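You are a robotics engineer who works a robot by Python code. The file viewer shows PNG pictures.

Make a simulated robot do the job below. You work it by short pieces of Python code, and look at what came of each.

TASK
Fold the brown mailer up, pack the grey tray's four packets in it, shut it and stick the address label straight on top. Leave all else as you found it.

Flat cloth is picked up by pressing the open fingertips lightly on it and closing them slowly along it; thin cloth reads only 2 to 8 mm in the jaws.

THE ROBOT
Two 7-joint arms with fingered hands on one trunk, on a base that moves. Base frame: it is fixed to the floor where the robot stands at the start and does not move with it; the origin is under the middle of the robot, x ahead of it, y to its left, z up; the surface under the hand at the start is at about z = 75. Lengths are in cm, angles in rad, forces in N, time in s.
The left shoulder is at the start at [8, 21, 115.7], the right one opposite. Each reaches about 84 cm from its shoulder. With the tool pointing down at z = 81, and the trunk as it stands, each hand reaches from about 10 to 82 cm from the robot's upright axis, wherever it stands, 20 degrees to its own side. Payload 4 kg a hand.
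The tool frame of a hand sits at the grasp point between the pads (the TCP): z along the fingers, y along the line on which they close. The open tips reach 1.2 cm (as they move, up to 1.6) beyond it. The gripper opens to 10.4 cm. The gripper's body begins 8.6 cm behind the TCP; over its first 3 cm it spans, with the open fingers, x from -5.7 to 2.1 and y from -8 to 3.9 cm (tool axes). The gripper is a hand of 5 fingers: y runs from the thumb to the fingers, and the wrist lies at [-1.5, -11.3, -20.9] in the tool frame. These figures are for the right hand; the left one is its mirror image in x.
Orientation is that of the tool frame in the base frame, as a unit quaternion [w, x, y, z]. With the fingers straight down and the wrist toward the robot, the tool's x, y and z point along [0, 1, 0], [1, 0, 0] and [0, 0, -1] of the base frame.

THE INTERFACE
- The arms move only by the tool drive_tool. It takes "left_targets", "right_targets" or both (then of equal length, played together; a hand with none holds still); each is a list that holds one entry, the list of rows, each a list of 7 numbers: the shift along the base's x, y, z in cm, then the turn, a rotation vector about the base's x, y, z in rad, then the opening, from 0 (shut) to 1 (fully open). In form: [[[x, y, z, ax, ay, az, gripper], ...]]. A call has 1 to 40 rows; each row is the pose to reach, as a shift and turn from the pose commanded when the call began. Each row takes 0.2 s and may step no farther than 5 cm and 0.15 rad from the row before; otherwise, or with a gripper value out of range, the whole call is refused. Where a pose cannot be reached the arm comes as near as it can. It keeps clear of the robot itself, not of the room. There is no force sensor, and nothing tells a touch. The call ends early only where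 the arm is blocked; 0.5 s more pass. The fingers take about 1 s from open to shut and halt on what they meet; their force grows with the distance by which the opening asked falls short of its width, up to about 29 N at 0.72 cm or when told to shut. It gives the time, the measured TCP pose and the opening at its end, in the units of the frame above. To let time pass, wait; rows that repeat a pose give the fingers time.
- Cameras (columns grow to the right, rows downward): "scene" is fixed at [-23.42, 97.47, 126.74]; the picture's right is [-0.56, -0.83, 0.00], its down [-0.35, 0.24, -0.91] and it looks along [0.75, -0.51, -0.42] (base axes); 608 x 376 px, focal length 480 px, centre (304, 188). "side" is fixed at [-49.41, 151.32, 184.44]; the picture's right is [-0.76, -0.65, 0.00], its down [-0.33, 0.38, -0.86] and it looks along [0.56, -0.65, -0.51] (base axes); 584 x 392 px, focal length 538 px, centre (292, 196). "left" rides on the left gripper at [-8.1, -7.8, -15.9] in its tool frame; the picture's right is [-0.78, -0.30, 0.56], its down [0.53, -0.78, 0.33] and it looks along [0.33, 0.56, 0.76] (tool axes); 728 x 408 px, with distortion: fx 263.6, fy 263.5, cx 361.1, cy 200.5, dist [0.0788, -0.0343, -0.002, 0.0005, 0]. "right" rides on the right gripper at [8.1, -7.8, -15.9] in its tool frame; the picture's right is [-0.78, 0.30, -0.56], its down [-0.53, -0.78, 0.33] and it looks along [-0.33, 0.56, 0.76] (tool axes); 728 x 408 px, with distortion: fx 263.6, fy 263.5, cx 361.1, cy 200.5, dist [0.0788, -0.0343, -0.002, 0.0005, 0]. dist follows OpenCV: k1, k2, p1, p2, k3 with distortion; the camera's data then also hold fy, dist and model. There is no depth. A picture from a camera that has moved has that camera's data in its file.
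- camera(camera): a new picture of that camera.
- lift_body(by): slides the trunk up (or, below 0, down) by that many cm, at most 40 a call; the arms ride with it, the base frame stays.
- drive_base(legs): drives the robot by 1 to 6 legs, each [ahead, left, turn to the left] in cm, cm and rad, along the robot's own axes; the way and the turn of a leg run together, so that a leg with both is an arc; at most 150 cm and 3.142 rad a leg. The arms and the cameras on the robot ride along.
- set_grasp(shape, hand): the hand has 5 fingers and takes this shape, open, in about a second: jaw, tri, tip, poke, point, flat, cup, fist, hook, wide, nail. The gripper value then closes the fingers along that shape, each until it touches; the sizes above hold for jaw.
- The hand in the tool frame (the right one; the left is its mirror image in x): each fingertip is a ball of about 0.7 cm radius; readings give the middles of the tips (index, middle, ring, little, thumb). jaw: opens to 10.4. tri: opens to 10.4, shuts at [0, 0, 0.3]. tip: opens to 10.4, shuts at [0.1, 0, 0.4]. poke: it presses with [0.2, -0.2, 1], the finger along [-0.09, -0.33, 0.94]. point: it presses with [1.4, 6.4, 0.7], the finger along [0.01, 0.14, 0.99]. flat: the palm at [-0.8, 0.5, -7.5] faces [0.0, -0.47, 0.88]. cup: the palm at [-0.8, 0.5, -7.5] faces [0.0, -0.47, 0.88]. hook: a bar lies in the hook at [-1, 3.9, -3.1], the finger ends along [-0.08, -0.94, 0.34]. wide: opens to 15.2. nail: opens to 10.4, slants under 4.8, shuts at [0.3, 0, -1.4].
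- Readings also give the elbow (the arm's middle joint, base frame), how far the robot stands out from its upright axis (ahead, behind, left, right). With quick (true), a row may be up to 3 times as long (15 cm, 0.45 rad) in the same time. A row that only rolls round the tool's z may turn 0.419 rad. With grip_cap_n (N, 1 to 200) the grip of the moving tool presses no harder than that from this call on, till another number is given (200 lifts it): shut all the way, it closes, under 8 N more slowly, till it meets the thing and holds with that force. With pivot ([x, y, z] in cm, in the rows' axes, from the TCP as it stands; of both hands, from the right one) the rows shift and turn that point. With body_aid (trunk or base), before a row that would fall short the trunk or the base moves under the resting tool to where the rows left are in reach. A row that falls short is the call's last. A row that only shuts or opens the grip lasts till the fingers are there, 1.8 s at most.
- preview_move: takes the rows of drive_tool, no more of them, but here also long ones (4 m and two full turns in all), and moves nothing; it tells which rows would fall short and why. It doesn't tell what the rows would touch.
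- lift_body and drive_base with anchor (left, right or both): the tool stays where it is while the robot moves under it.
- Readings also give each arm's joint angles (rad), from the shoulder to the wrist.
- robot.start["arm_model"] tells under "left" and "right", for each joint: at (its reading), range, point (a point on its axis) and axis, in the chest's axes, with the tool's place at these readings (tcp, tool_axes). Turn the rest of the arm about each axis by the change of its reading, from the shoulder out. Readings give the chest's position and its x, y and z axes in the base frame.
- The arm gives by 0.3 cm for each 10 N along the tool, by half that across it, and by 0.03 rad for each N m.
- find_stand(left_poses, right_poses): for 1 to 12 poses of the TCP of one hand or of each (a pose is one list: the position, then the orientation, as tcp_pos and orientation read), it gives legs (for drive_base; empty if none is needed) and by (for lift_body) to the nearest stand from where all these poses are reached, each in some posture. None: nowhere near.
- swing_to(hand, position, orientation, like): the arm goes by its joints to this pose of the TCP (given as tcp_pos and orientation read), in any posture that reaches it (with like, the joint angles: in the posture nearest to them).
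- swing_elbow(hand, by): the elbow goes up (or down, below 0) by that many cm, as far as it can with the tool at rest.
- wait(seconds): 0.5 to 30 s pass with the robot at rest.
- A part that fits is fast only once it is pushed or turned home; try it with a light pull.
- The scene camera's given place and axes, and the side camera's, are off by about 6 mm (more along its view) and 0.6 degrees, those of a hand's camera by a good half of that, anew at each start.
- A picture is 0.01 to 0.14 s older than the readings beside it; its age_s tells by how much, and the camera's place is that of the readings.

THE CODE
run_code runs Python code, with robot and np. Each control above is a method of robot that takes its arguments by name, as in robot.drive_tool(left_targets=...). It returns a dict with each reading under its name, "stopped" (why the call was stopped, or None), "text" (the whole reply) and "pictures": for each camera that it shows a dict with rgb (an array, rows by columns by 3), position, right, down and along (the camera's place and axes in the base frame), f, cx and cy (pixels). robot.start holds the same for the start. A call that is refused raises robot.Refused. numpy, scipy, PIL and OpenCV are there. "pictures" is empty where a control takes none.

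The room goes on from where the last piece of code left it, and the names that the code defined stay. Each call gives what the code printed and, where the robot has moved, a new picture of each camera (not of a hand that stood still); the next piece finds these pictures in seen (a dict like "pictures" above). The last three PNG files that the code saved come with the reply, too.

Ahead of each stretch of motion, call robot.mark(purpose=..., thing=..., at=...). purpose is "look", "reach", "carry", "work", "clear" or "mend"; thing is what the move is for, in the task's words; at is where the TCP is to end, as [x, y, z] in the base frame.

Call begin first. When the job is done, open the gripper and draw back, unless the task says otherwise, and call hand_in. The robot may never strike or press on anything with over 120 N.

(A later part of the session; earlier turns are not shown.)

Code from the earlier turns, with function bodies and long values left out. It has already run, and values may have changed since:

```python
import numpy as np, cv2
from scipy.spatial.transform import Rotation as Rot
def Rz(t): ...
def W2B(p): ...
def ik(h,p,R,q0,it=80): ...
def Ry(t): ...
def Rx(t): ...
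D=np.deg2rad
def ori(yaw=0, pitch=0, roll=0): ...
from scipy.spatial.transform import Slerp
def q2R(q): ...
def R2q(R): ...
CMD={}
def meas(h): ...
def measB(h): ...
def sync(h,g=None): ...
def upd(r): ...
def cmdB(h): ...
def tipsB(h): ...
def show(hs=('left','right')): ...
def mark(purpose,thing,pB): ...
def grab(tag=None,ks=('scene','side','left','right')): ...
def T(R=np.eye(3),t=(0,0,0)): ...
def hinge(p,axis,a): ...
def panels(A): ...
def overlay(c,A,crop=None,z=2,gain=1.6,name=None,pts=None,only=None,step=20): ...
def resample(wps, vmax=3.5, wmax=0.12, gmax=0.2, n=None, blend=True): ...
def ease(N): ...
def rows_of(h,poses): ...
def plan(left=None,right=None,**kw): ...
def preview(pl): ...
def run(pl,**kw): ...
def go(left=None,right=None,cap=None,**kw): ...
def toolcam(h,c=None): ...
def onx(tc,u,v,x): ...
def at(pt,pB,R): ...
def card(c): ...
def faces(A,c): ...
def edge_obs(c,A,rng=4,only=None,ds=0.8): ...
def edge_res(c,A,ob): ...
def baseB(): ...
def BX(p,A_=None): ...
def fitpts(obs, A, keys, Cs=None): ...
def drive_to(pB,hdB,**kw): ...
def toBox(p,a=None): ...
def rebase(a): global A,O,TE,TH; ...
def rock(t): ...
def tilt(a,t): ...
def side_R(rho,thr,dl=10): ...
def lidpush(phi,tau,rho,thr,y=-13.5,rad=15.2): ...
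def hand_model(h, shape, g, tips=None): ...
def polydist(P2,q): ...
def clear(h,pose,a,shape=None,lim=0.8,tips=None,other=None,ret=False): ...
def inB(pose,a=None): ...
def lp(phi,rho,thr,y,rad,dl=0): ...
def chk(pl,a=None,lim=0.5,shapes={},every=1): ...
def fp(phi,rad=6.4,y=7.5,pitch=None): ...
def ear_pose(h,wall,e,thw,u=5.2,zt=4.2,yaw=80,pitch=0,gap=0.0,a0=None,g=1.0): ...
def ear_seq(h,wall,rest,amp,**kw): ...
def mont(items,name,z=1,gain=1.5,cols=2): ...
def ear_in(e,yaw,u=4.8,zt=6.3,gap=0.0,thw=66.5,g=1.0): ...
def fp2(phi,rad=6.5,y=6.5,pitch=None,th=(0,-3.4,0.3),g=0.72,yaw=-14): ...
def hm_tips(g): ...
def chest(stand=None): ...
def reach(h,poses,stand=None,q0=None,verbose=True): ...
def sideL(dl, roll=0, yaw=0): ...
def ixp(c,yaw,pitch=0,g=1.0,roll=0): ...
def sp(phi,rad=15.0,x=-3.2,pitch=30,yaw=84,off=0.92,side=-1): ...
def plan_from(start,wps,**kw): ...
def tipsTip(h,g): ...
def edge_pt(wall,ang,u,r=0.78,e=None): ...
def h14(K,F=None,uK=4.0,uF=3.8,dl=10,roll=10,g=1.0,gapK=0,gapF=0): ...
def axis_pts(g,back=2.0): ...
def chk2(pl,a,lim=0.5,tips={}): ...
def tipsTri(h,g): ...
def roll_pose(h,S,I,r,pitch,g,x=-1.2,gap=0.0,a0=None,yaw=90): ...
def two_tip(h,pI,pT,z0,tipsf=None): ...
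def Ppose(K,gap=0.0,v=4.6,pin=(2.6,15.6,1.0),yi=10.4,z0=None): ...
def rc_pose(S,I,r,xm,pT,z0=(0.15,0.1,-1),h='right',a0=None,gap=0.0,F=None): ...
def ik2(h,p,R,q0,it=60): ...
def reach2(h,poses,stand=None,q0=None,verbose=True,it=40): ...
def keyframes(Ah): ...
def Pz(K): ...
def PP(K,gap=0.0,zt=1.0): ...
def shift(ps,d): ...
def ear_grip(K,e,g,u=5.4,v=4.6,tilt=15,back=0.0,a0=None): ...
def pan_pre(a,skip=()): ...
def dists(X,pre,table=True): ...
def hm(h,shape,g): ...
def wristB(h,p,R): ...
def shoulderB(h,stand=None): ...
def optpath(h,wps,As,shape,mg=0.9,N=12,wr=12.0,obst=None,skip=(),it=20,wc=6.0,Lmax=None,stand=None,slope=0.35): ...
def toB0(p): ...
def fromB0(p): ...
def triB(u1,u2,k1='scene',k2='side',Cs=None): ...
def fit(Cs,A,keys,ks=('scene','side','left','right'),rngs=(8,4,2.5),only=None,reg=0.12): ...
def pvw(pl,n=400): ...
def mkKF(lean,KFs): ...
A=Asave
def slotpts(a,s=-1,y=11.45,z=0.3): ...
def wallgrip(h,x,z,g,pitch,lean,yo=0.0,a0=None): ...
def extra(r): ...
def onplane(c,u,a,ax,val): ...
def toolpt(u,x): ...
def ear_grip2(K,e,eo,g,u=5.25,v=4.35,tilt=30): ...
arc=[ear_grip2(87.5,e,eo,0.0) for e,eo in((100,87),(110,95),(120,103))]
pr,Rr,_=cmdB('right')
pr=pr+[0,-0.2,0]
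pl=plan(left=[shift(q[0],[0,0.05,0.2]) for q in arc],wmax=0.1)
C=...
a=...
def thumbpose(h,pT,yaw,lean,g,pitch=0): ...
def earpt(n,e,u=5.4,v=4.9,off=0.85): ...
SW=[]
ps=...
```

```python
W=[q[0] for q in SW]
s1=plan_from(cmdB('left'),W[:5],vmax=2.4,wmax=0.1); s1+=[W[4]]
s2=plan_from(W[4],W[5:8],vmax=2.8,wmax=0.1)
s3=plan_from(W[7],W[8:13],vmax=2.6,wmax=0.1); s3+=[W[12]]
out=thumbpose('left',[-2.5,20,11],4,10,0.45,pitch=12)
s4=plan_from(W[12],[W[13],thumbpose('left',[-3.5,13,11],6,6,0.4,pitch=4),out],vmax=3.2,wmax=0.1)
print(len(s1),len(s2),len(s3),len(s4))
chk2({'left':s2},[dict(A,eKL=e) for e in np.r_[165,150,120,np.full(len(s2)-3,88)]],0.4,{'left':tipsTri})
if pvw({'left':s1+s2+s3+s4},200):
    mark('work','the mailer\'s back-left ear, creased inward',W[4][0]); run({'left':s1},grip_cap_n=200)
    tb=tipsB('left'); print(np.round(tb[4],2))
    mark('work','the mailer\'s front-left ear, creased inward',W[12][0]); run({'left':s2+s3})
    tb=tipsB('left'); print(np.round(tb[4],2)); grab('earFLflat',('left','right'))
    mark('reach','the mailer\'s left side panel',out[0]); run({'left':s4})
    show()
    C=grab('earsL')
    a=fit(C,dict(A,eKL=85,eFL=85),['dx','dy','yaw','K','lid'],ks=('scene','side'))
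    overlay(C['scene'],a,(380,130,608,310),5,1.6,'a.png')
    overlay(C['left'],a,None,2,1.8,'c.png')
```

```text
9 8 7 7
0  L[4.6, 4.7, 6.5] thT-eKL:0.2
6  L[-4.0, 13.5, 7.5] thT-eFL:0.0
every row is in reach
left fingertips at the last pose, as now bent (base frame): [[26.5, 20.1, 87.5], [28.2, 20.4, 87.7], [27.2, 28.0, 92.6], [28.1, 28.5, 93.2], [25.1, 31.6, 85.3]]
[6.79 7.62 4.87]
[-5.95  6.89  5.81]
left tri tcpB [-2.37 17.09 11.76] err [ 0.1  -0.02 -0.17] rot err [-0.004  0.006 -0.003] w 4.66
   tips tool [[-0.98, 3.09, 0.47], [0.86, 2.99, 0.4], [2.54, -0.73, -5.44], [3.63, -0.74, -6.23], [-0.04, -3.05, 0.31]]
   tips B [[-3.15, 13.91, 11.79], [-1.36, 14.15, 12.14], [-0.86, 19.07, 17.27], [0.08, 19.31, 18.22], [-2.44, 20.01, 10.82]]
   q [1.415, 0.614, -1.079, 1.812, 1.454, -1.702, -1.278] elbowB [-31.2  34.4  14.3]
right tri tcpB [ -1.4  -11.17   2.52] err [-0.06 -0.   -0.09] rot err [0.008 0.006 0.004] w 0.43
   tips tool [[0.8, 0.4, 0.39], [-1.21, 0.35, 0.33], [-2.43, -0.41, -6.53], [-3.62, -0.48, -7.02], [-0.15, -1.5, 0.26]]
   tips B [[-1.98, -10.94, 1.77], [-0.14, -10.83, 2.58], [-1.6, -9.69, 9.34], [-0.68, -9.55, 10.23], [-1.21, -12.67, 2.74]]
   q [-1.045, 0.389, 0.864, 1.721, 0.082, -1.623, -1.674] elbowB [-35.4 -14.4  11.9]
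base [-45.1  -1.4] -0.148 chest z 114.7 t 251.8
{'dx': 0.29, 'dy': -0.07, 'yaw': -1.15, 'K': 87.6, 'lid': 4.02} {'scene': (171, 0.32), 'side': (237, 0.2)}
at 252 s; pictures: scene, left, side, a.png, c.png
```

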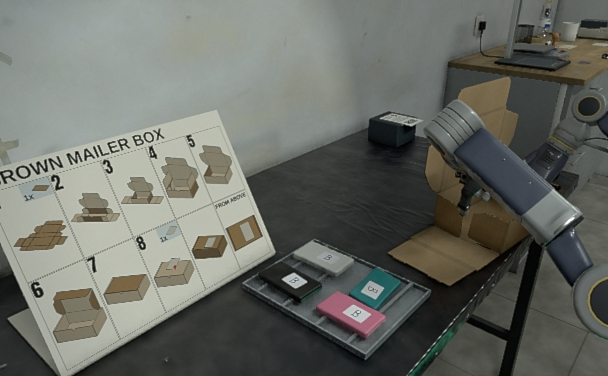

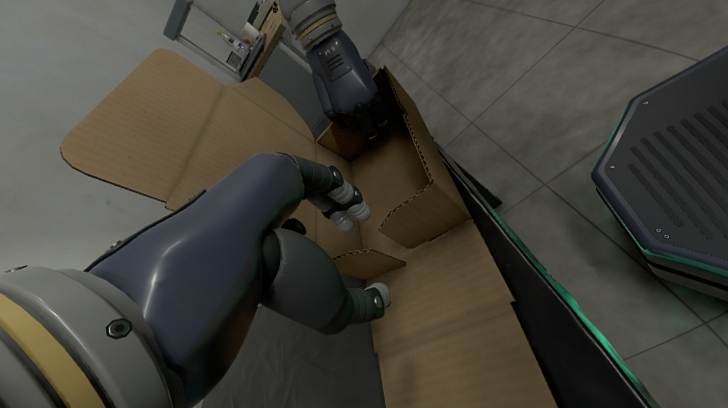

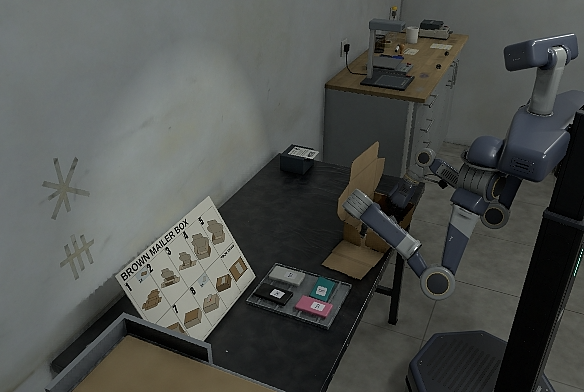

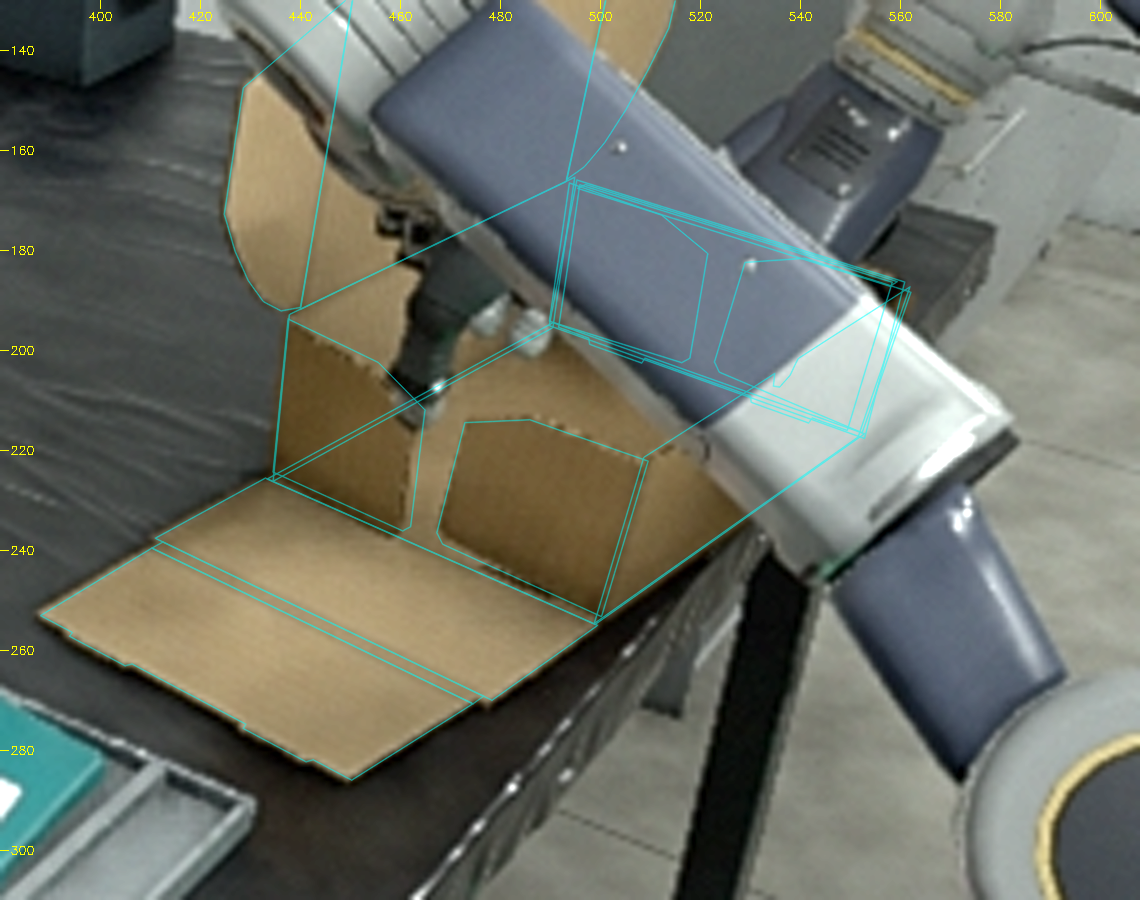

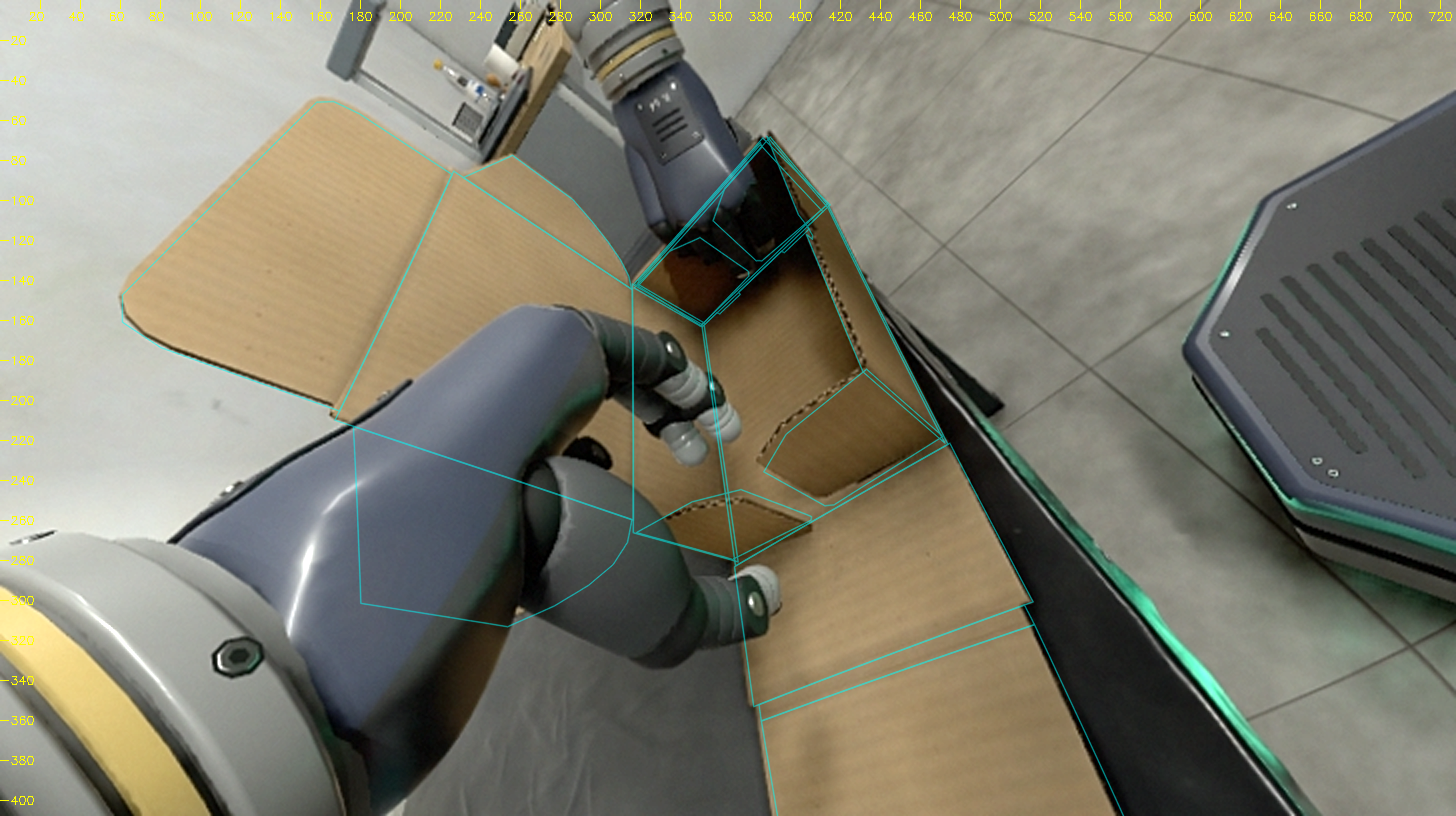

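```python
rebase(a); A.update(eKL=80,eFL=87,F=86)
print('tray',[np.round(fromB0(p),1).tolist() for p in[(-27,33.5,0),(0,33.5,0),(0,56,0),(-27,56,0)]])
EDG=np.array([0,-12.3,0])
def tilted(tau,**kw):
    t=EDG-Rx(D(tau))@EDG; return dict(A,tr=tau,dy=t[1],dz=t[2],**kw)
PR0=cmdB('right')
def rtilt(tau): return (EDG+Rx(D(tau))@(PR0[0]-EDG),Rx(D(tau))@PR0[1],0.0)
def lift_pose(tau,S,I,r,pitch,g,x=-1.0,yaw=85,lean=10,gap=0.0):
    a_=tilted(tau,SL=S,IL=I,eKL=max(80,min(90,S+30)),eFL=max(87,min(90,S))); M=panels(a_)['IL'][1]
    R=Ry(D(-lean))@ori(-yaw,pitch); tp=tipsTri('left',g); mid=(np.array(tp[0])+tp[1])/2
    c=(M@[x,20.75+r,0,1])[:3]; nr=-M[:3,2]
    for d in np.arange(5,0.5,-0.04):
        p=at(mid,c+nr*d,R); o=clear('left',(p,R,g),a_,lim=gap+1e-6,tips=tp,ret=True)
        if any(k[1]=='IL' and k[0][:2] in('ix','md') for k in o): break
    return (p,R,g),a_
LK=[]
for tau,S,I,r_,pt,g,yw in[(15,0,0,6.4,38,0.5,80),(10,13,2,6.3,38,0.53,80),(5,27,3,6.3,37,0.6,80),(0,42,5,6.4,36,0.68,80),(0,62,5,6.5,35,0.72,82),(0,78,6,6.6,34,0.76,83),(0,90,12,6.6,33,0.8,84),(0,90,35,6.4,31,0.84,84),(0,90,60,6.0,30,0.84,84)]:
    ps,a_=lift_pose(tau,S,I,r_,pt,g,yaw=yw); LK.append((ps,a_,tau))
    tp=ps[0]+np.array(tipsTri('left',g))@ps[1].T
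    print(tau,S,I,np.round(ps[0],1),'ix',np.round(tp[0],1),'th',np.round(tp[4],1),'wr',np.round(wristB('left',*ps[:2]),0),clear('left',ps,a_,lim=0.8,tips=tipsTri('left',g)))
_=reach2('left',[q[0] for q in LK]); _=reach2('right',[rtilt(t) for t in(5,10,15)])
```

```text
tray [[-6.7, 32.8, 0.0], [20.3, 34.8, 0.0], [18.6, 57.2, 0.0], [-8.3, 55.2, 0.0]]
15 0 0 [-1.2 29.7  4.3] ix [-1.8 26.8  5.9] th [-1.2 32.   2. ] wr [-5. 51. 13.] ixP-IL:-0.0 ixM-IL:-0.0 mdP-IL:0.3 mdM-IL:0.3
10 13 2 [-1.2 29.7  5.5] ix [-1.8 26.7  7.2] th [-1.2 32.2  3.1] wr [-5. 51. 14.] ixP-IL:-0.0 ixM-IL:-0.0 mdM-IL:0.3 mdP-IL:0.7
5 27 3 [-1.2 29.2  6.2] ix [-1.8 25.9  8.1] th [-1.3 32.   3.6] wr [-5. 51. 16.] ixM-IL:-0.0 mdM-IL:0.3 ixP-IL:0.6
0 42 5 [-1.3 27.8  7. ] ix [-1.8 24.1  9.2] th [-1.3 31.   4.3] wr [-5. 49. 17.] ixM-IL:-0.0 mdM-IL:0.4
0 62 5 [-1.2 23.4 11. ] ix [-1.8 19.6 13.2] th [-1.2 26.9  8.2] wr [-4. 45. 21.] ixM-IL:-0.0 mdM-IL:0.1 ixT-IL:0.2 mdT-IL:0.3
0 78 6 [-1.1 19.5 12.7] ix [-1.8 15.4 14.9] th [-1.1 23.1  9.8] wr [-4. 41. 23.] ixT-IL:-0.0 ixM-IL:0.1 mdT-IL:0.1 mdM-IL:0.3
0 90 12 [-1.1 15.8 13. ] ix [-1.8 11.5 15.3] th [-1.  19.7 10.1] wr [-4. 37. 24.] ixT-IL:-0.0 mdT-IL:0.2 ixM-IL:0.5 mdM-IL:0.7
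0 90 35 [-1.1 13.5 12.2] ix [-1.8  9.  14.4] th [-1.  17.7  9.3] wr [-4. 34. 24.] ixT-IL:-0.0 mdT-IL:0.3 ixM-IL:0.8
0 90 60 [-1.1 11.6 10.2] ix [-1.8  7.  12.4] th [-1.1 15.8  7.5] wr [-4. 32. 22.] ixT-IL:-0.0 mdT-IL:0.3
l [-1.2 29.7  4.3] err 0.00 q [ 1.46  0.8  -1.17  0.9   2.02 -1.79 -2.03] margin 0.21@6 elbow [-32.  38.  18.]
l [-1.2 29.7  5.5] err 0.00 q [ 1.48  0.82 -1.18  0.93  2.05 -1.79 -2.  ] margin 0.22@6 elbow [-32.  39.  19.]
l [-1.2 29.2  6.2] err 0.00 q [ 1.5   0.81 -1.18  1.    2.03 -1.77 -1.95] margin 0.24@6 elbow [-33.  39.  18.]
l [-1.3 27.8  7. ] err 0.00 q [ 1.52  0.78 -1.18  1.09  2.   -1.74 -1.89] margin 0.26@6 elbow [-33.  38.  18.]
l [-1.2 23.4 11. ] err 0.00 q [ 1.52  0.74 -1.15  1.32  1.96 -1.7  -1.7 ] margin 0.31@6 elbow [-33.  37.  17.]
l [-1.1 19.5 12.7] err 0.00 q [ 1.49  0.69 -1.13  1.47  1.9  -1.65 -1.58] margin 0.36@6 elbow [-33.  36.  16.]
l [-1.1 15.8 13. ] err 0.00 q [ 1.45  0.64 -1.13  1.56  1.84 -1.6  -1.5 ] margin 0.41@6 elbow [-32.  35.  15.]
l [-1.1 13.5 12.2] err 0.00 q [ 1.42  0.59 -1.15  1.61  1.75 -1.56 -1.47] margin 0.44@6 elbow [-32.  33.  14.]
l [-1.1 11.6 10.2] err 0.00 q [ 1.4   0.52 -1.15  1.62  1.66 -1.55 -1.48] margin 0.46@6 elbow [-32.  31.  13.]
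r [ -1.4 -11.4   2.7] err 0.00 q [-0.73  0.3   0.52  1.73  0.29 -1.6  -1.58] margin 0.41@6 elbow [-35. -19.  11.]
r [ -1.4 -11.6   2.8] err 0.00 q [-0.48  0.25  0.28  1.73  0.45 -1.57 -1.55] margin 0.44@6 elbow [-35. -22.  10.]
r [ -1.4 -11.8   2.8] err 0.00 q [-0.24  0.23  0.08  1.72  0.59 -1.53 -1.55] margin 0.47@6 elbow [-35. -23.  10.]
at 252 s; pictures: none, as the robot has not moved
```

```python
LK=[]
for tau,S,I,r_,pt,g,yw in[(20,0,0,6.5,37,0.52,80),(13,16,2,6.4,37,0.56,80),(6,33,3,6.3,36,0.62,80),(0,49,5,6.4,36,0.68,80),(0,64,5,6.5,35,0.72,82),(0,78,6,6.6,34,0.76,83),(0,90,12,6.6,33,0.8,84),(0,90,35,6.4,31,0.84,84),(0,90,60,6.0,30,0.84,84)]:
    ps,a_=lift_pose(tau,S,I,r_,pt,g,yaw=yw); LK.append((ps,a_,tau))
    tp=ps[0]+np.array(tipsTri('left',g))@ps[1].T
    if tau or S<50: print(tau,S,I,np.round(ps[0],1),'ix',np.round(tp[0],1),'th',np.round(tp[4],1),'wr',np.round(wristB('left',*ps[:2]),0),clear('left',ps,a_,lim=0.8,tips=tipsTri('left',g)))
L0=LK[0][0]; Lout=shift(L0,[0,3.4,0.8])
la=plan_from(cmdB('left'),[(np.array([-1.8,28.5,11.5]),Slerp([0,1],Rot.from_matrix([cmdB('left')[1],L0[1]]))(0.8).as_matrix(),0.5),Lout],vmax=3.2,wmax=0.11)
print(len(la))
taus=[0]*3+list(20*ease(len(la)+1))
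la=la+[Lout]*(len(taus)-len(la))
pl={'left':la,'right':[rtilt(t) for t in taus]}
chk2({'left':la},[tilted(t) for t in taus],1.5,{'left':tipsTri}); print(np.round(taus,1))
pvw(pl)
```

```text
20 0 0 [-1.2 29.1  8.1] ix [-1.8 26.   9.8] th [-1.3 31.5  5.8] wr [-5. 51. 17.] ixP-IL:-0.0 ixM-IL:-0.0 mdM-IL:0.5 mdP-IL:0.6
13 16 2 [-1.2 29.1  8.6] ix [-1.8 25.9 10.4] th [-1.3 31.7  6.2] wr [-5. 51. 18.] ixM-IL:-0.0 mdM-IL:0.4 ixP-IL:0.4
6 33 3 [-1.3 28.2  8.6] ix [-1.8 24.7 10.5] th [-1.3 31.1  6. ] wr [-5. 50. 18.] ixM-IL:-0.0 mdM-IL:0.2
0 49 5 [-1.3 26.4  8.6] ix [-1.8 22.7 10.7] th [-1.3 29.6  5.8] wr [-5. 48. 18.] ixM-IL:-0.0 mdM-IL:0.4 ixT-IL:0.8
7
[ 0.   0.   0.   1.4  4.3  7.1 10.  12.9 15.7 18.6 20. ]
every row is in reach
left fingertips at the last pose, as now bent (base frame): [[25.6, 38.5, 85.2], [27.2, 39.1, 85.4], [26.3, 45.7, 88.0], [27.1, 46.5, 88.6], [25.5, 43.6, 81.6]]
right fingertips at the last pose, as now bent (base frame): [[31.1, -2.3, 77.0], [32.9, -2.3, 77.9], [31.7, -3.6, 84.6], [32.6, -3.7, 85.6], [32.1, -4.2, 77.4]]
at 252 s; pictures: scene, side
```

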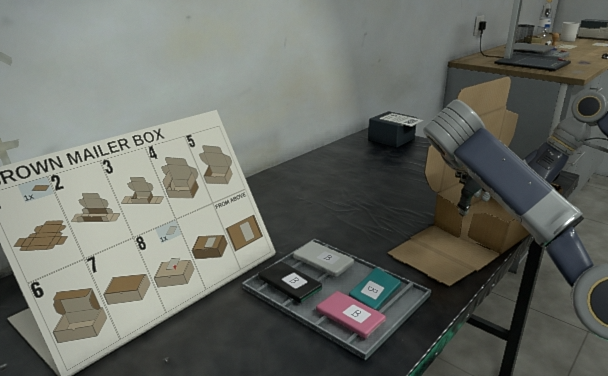

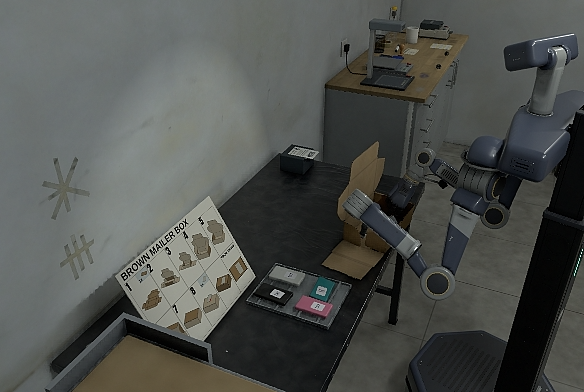

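```python
mark('reach','the underside of the mailer\'s left side panel',Lout[0])
run(pl); show()
C=grab('tilt1')
a=fit(C,tilted(18),['dx','dy','dz','yaw','tr','tp'],ks=('scene','side'),rngs=(12,8,4,2.5))
overlay(C['scene'],a,(340,40,608,310),4,1.6,'a.png')
overlay(C['left'],a,None,2,1.8,'c.png')
```

```text
left tri tcpB [-1.21 32.45  8.56] err [ 0.02 -0.01 -0.36] rot err [-0.     0.001 -0.003] w 5.3
   tips tool [[-0.88, 3.27, 0.33], [0.73, 3.41, 0.44], [2.54, -0.73, -5.44], [3.63, -0.74, -6.23], [-0.06, -3.52, 0.29]]
   tips B [[-1.88, 29.53, 10.17], [-0.29, 29.63, 10.45], [-0.06, 36.68, 12.72], [0.81, 37.35, 13.51], [-1.3, 35.03, 6.16]]
   q [1.414, 0.801, -0.888, 0.937, 1.878, -1.937, -1.897] elbowB [-30.7  37.7  17.7]
right tri tcpB [ -1.45 -12.11   2.68] err [-0.05 -0.02 -0.18] rot err [-0.007  0.007  0.007] w 0.4
   tips tool [[0.93, 0.37, 0.29], [-0.93, 0.32, 0.28], [-2.47, -0.36, -6.49], [-3.62, -0.48, -7.02], [-0.16, -1.65, 0.15]]
   tips B [[-2.2, -11.69, 2.09], [-0.48, -11.81, 2.79], [-1.61, -12.91, 9.59], [-0.75, -13.1, 10.5], [-1.27, -13.76, 2.5]]
   q [-0.96, 0.36, 1.054, 1.703, 0.463, -1.669, -1.805] elbowB [-35.  -15.9  11.2]
base [-45.3  -2.2] -0.128 chest z 114.59 t 254.4
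{'dx': -0.67, 'dy': -0.4, 'dz': 3.39, 'yaw': 2.43, 'tr': 15.53, 'tp': -0.21} {'scene': (252, 0.34), 'side': (272, 0.25)}
at 254 s; pictures: scene, right, left, side, a.png, c.png
```

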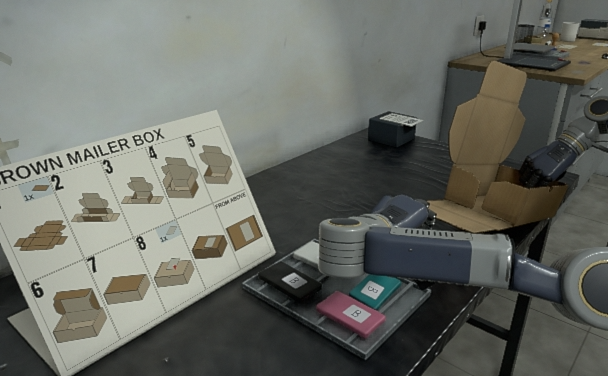

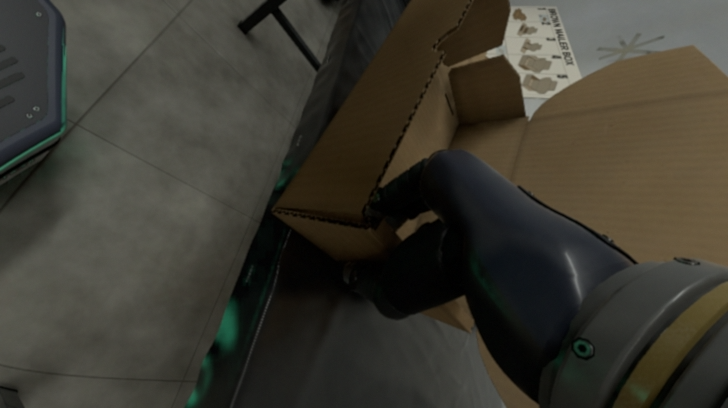

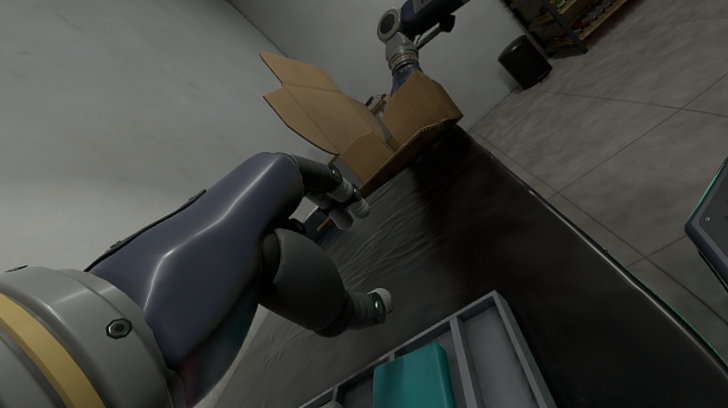

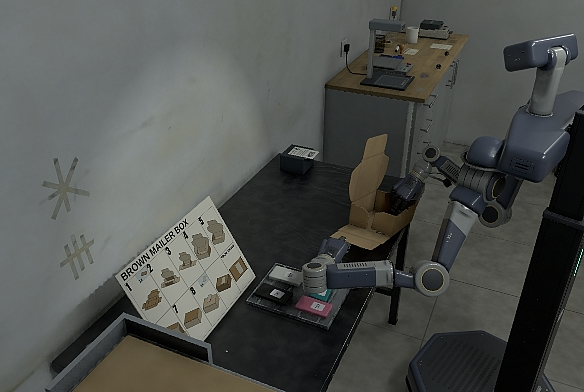

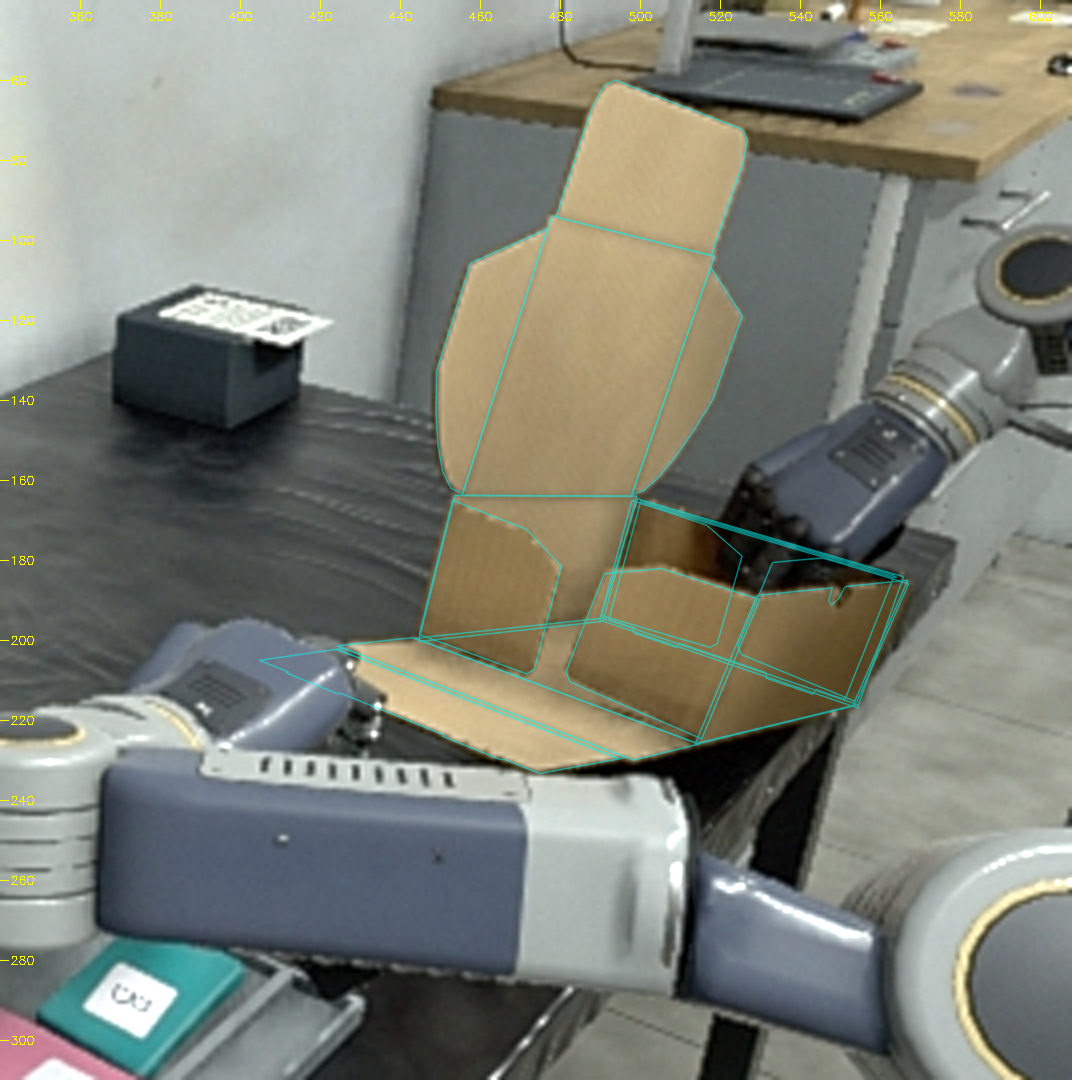

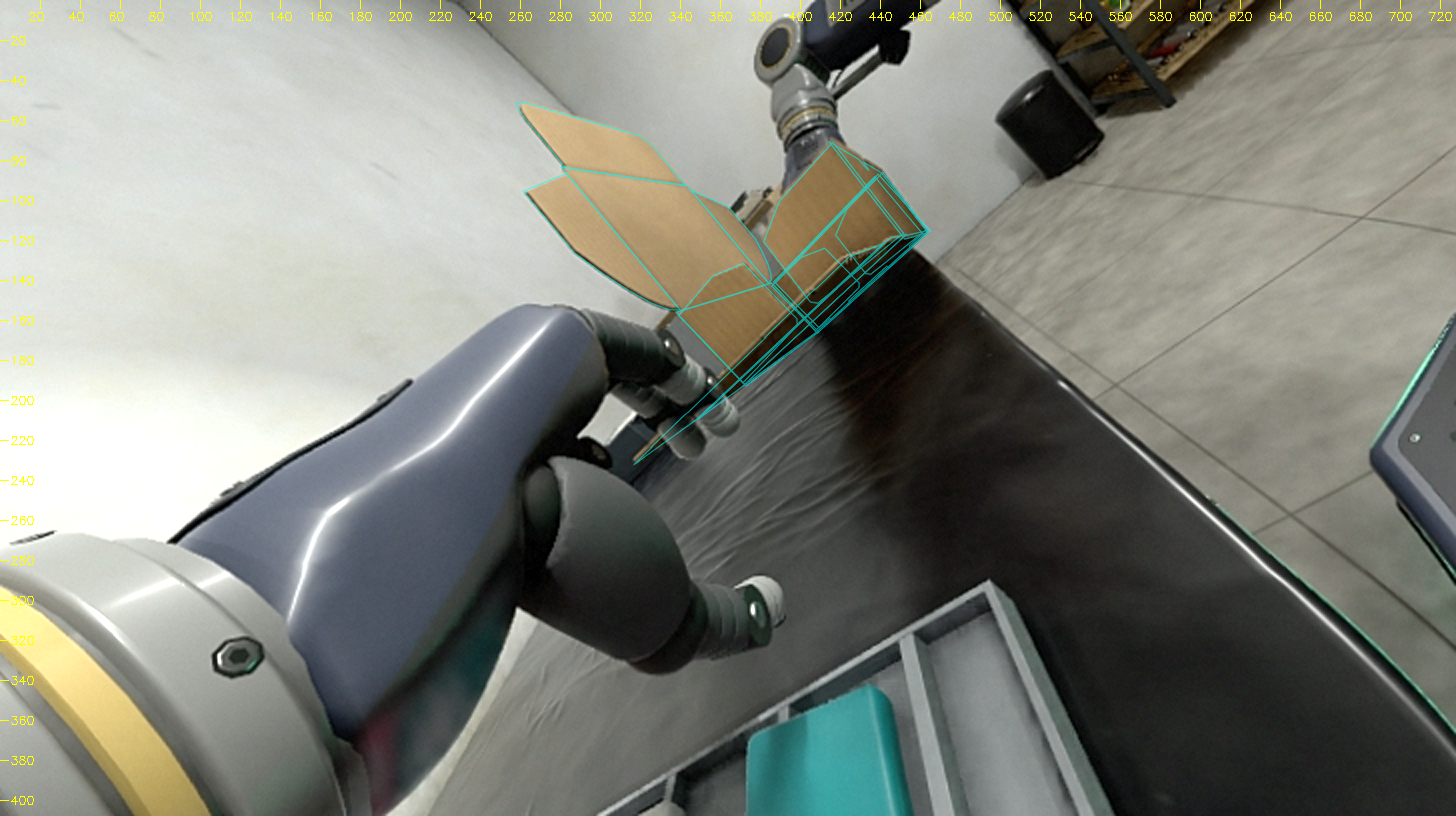

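```python
Lw=[shift(Lout,[-0.3,-0.3,-0.5]),shift(Lout,[-0.4,-1.2,-0.8]),shift(L0,[-0.5,0.9,-0.1]),shift(L0,[-0.5,0.1,-0.1])]
tr_=[22,24.5,24.5,24.5]
n=9; s=ease(n); ks=np.array([0,7,14,20])/20
f_,_=resample([shift(q[0],[-0.5*(1-i/3),0,0]) for i,q in enumerate(LK[:4])],blend=False)
def interp_pose(ps,xs,x):
    P=np.array([p[0] for p in ps]); return (np.array([np.interp(x,xs,P[:,i]) for i in range(3)]),Slerp(xs,Rot.from_matrix([p[1] for p in ps]))(x).as_matrix(),float(np.interp(x,xs,[p[2] for p in ps])))
Lw+=[interp_pose([shift(q[0],[-0.5*(1-i/3),0,0]) for i,q in enumerate(LK[:4])],ks,min(x,1.0)) for x in s]; tr_+=list(24.5*(1-s))
pl={'left':Lw,'right':[rtilt(t) for t in tr_]}
if pvw(pl,60):
    mark('work','the mailer\'s left side wall, folded up',Lw[-1][0])
    run(pl); show()
    C=grab('tilt2')
    a=fit(C,tilted(0,SL=49,IL=5),['dx','dy','dz','yaw','tr','tp'],ks=('scene','side'),rngs=(12,8,4,2.5),only=['K','lid','tuck','flL','flR','F','floor'])
    overlay(C['scene'],a,(340,40,608,310),4,1.6,'a.png')
    overlay(C['left'],a,None,2,1.8,'c.png')
    overlay(C['right'],a,(380,0,620,160),4,2.2,'b.png')
```

```text
every row is in reach
left fingertips at the last pose, as n
left tri tcpB [-1.23 26.32  8.48] err [ 0.04 -0.11 -0.11] rot err [-0.009 -0.    -0.001] w 7.08
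   tips tool [[-0.81, 4.18, 0.33], [0.94, 4.48, 0.45], [2.54, -0.73, -5.44], [3.63, -0.74, -6.23], [0.0, -4.27, 0.33]]
   tips B [[-1.78, 22.68, 10.64], [-0.05, 22.68, 11.03], [-0.1, 30.53, 12.67], [0.77, 31.19, 13.46], [-1.3, 29.5, 5.62]]
   q [1.45, 0.66, -0.932, 1.178, 1.831, -1.838, -1.782] elbowB [-32.2  34.6  15.3]
right tri tcpB [ -1.57 -11.11   2.59] err [-0.17  0.01 -0.02] rot err [ 0.014 -0.006  0.003] w 0.31
   tips tool [[0.93, 0.37, 0.29], [-0.64, 0.44, 0.34], [-2.49, -0.36, -6.67], [-3.62, -0.48, -7.02], [0.08, -1.59, 0.23]]
   tips B [[-2.31, -10.91, 1.88], [-0.84, -10.72, 2.42], [-1.88, -9.6, 9.55], [-0.98, -9.53, 10.32], [-1.59, -12.71, 2.77]]
   q [-1.072, 0.387, 0.892, 1.733, 0.084, -1.62, -1.681] elbowB [-35.7 -15.4  11.3]
base [-45.3  -2.2] -0.128 chest z 114.81 t 257.5
{'dx': -0.76, 'dy': 0.52, 'dz': 0.46, 'yaw': 0.72, 'tr': 0.36, 'tp': 2.06} {'scene': (132, 0.25), 'side': (170, 0.27)}
at 257 s; pictures: scene, right, left, side, a.png, c.png, b.png
```

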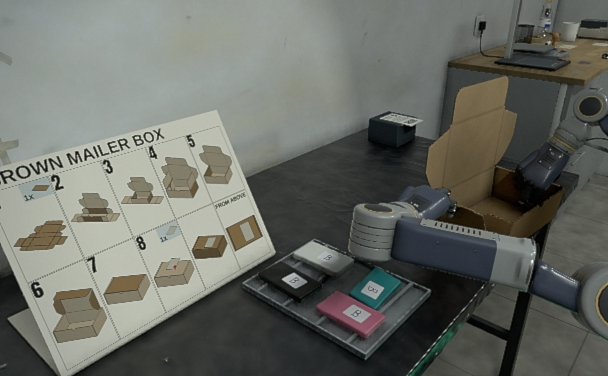

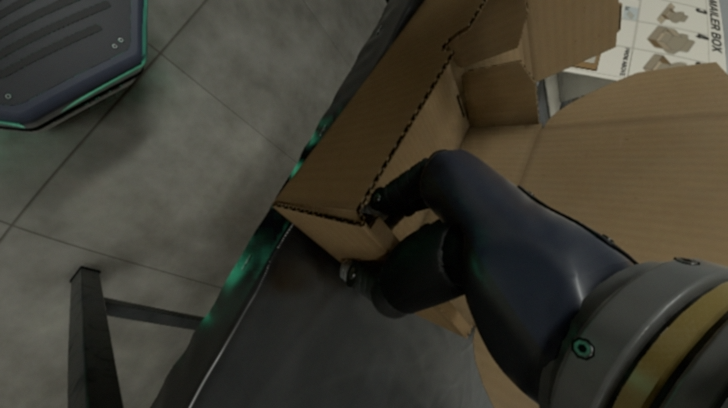

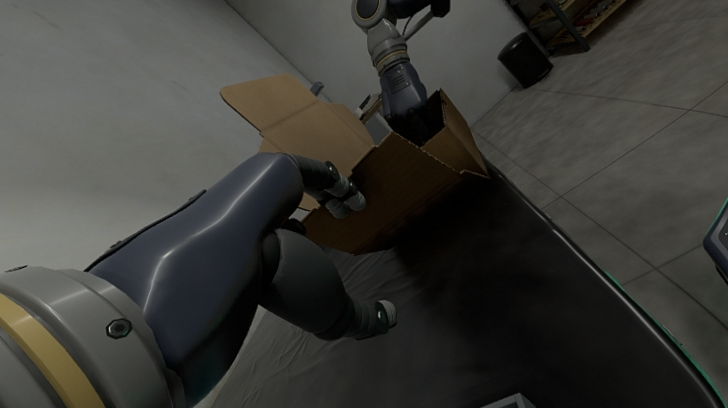

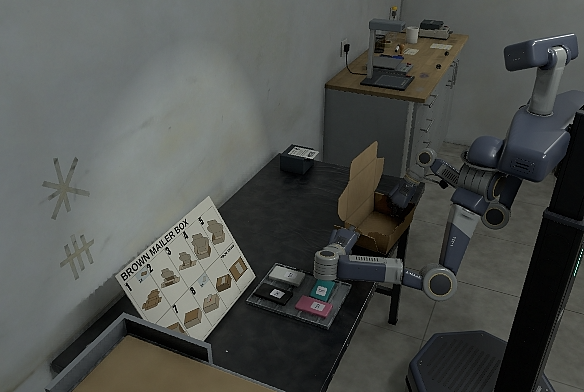

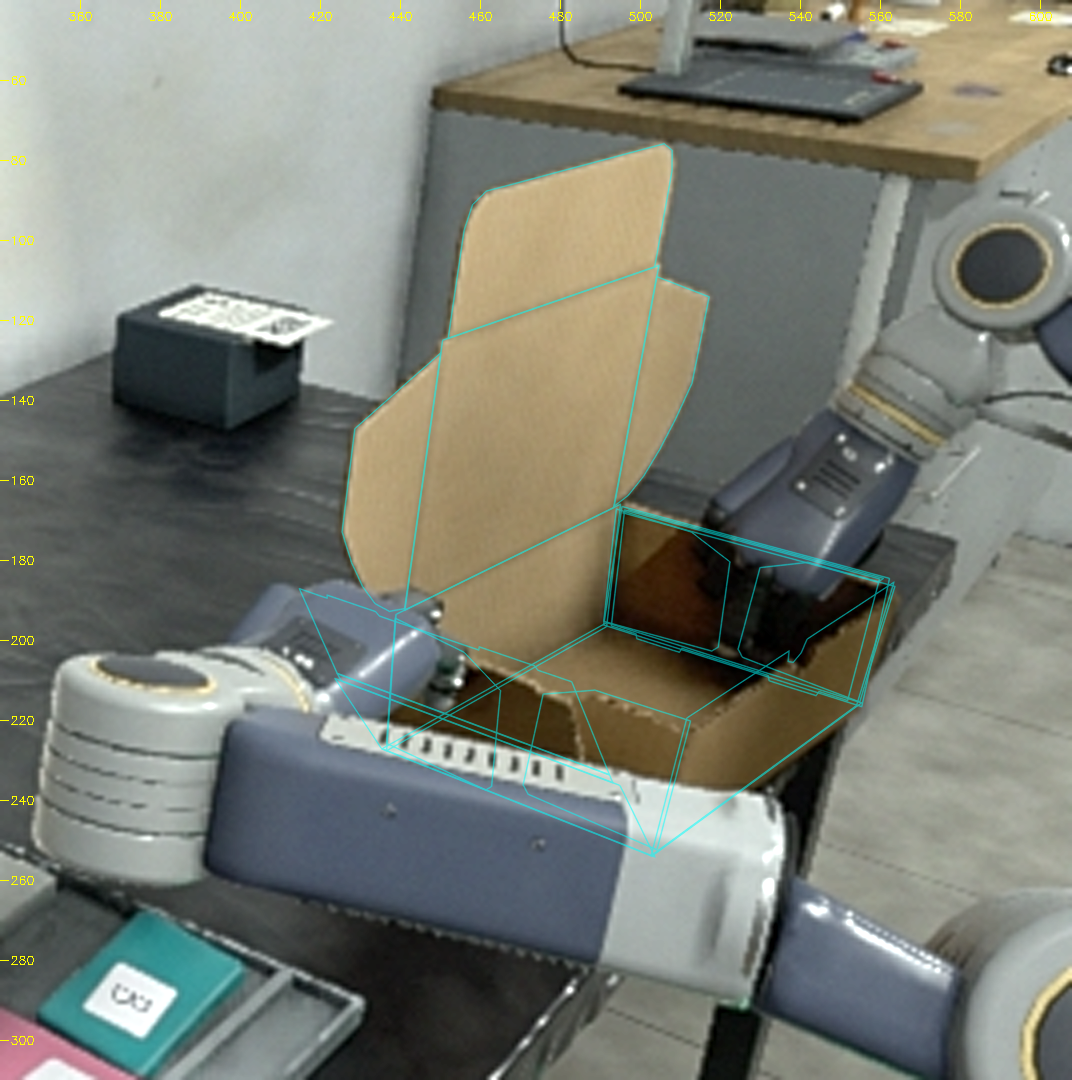

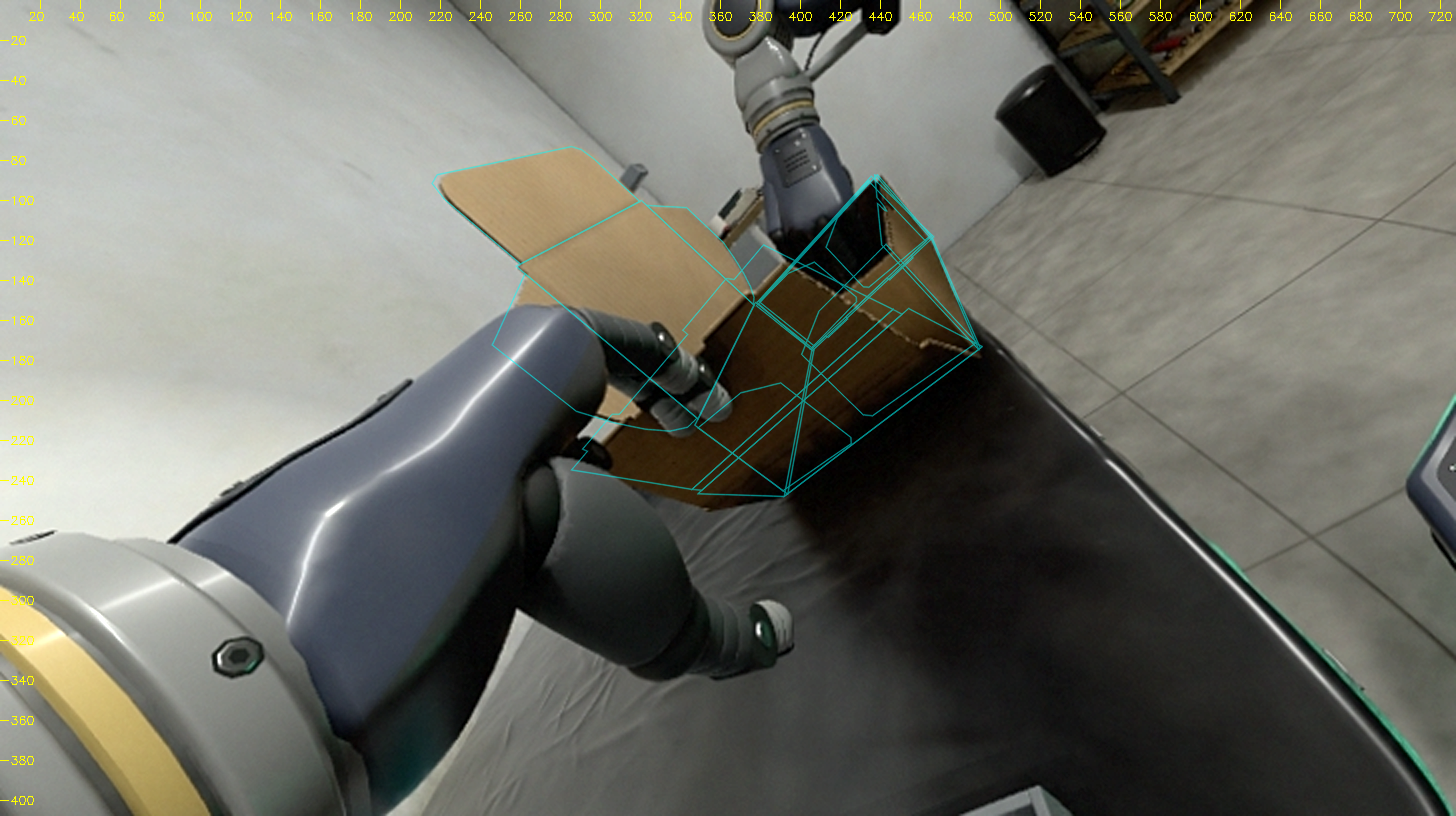

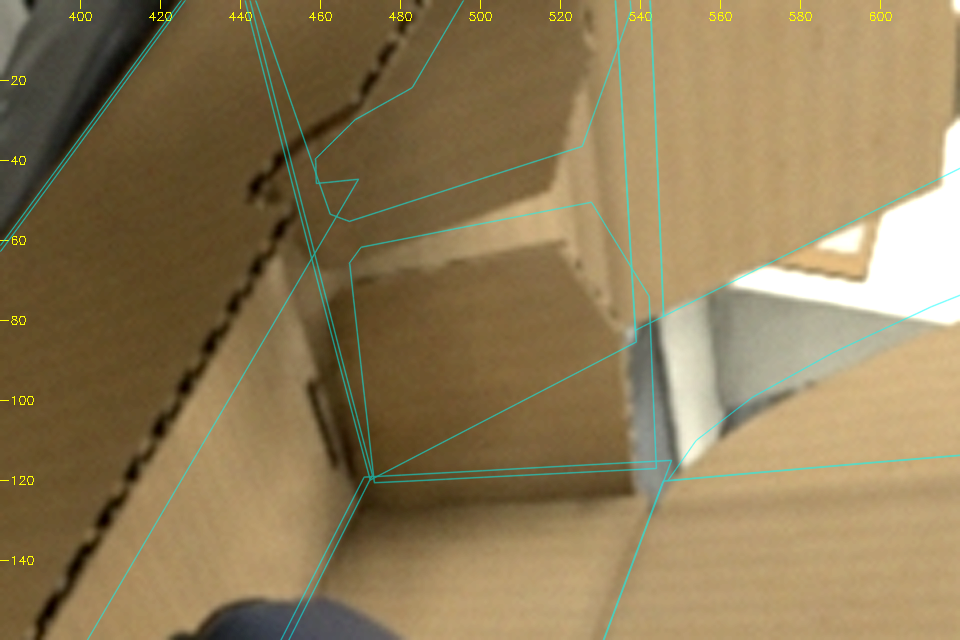

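```python
a=fit(C,tilted(0,SL=44,IL=8),['dx','dy','yaw','K','lid'],ks=('scene','side'),rngs=(8,4,2.5),only=['K','lid','tuck','flL','flR','F','floor','SR'])
a=fitpts([('left',462,172,'SL',(-7.75,20.0,0)),('left',391,133,'IL',(-7.1,28.3,0)),('left',354,255,'SL',(7.8,20,0)),('right',521,60,'eKL',(13.8,19.05)),('right',533,83,'eKL',(15.05,16.6)),('right',518,47,'eFL',(-13.7,19.05))],a,['SL','IL','eKL','eFL'])
overlay(C['left'],a,(260,60,520,280),4,2.5,'c.png')
overlay(C['right'],a,(380,0,620,160),4,2.2,'b.png')
```

```text
{'dx': -0.4, 'dy': -0.19, 'yaw': 0.49, 'K': 85.4, 'lid': 4.69} {'scene': (141, 0.26), 'side': (182, 0.26)}
{'SL': 42.82, 'IL': 17.98, 'eKL': 82.67, 'eFL': 88.47} [3.5, -2.8, 3.7, -1.6, 0.5, -1.1, 1.6, 1.5, 4.3, 1.1, -2.1, -1.0]
at 257 s; pictures: c.png, b.png
```

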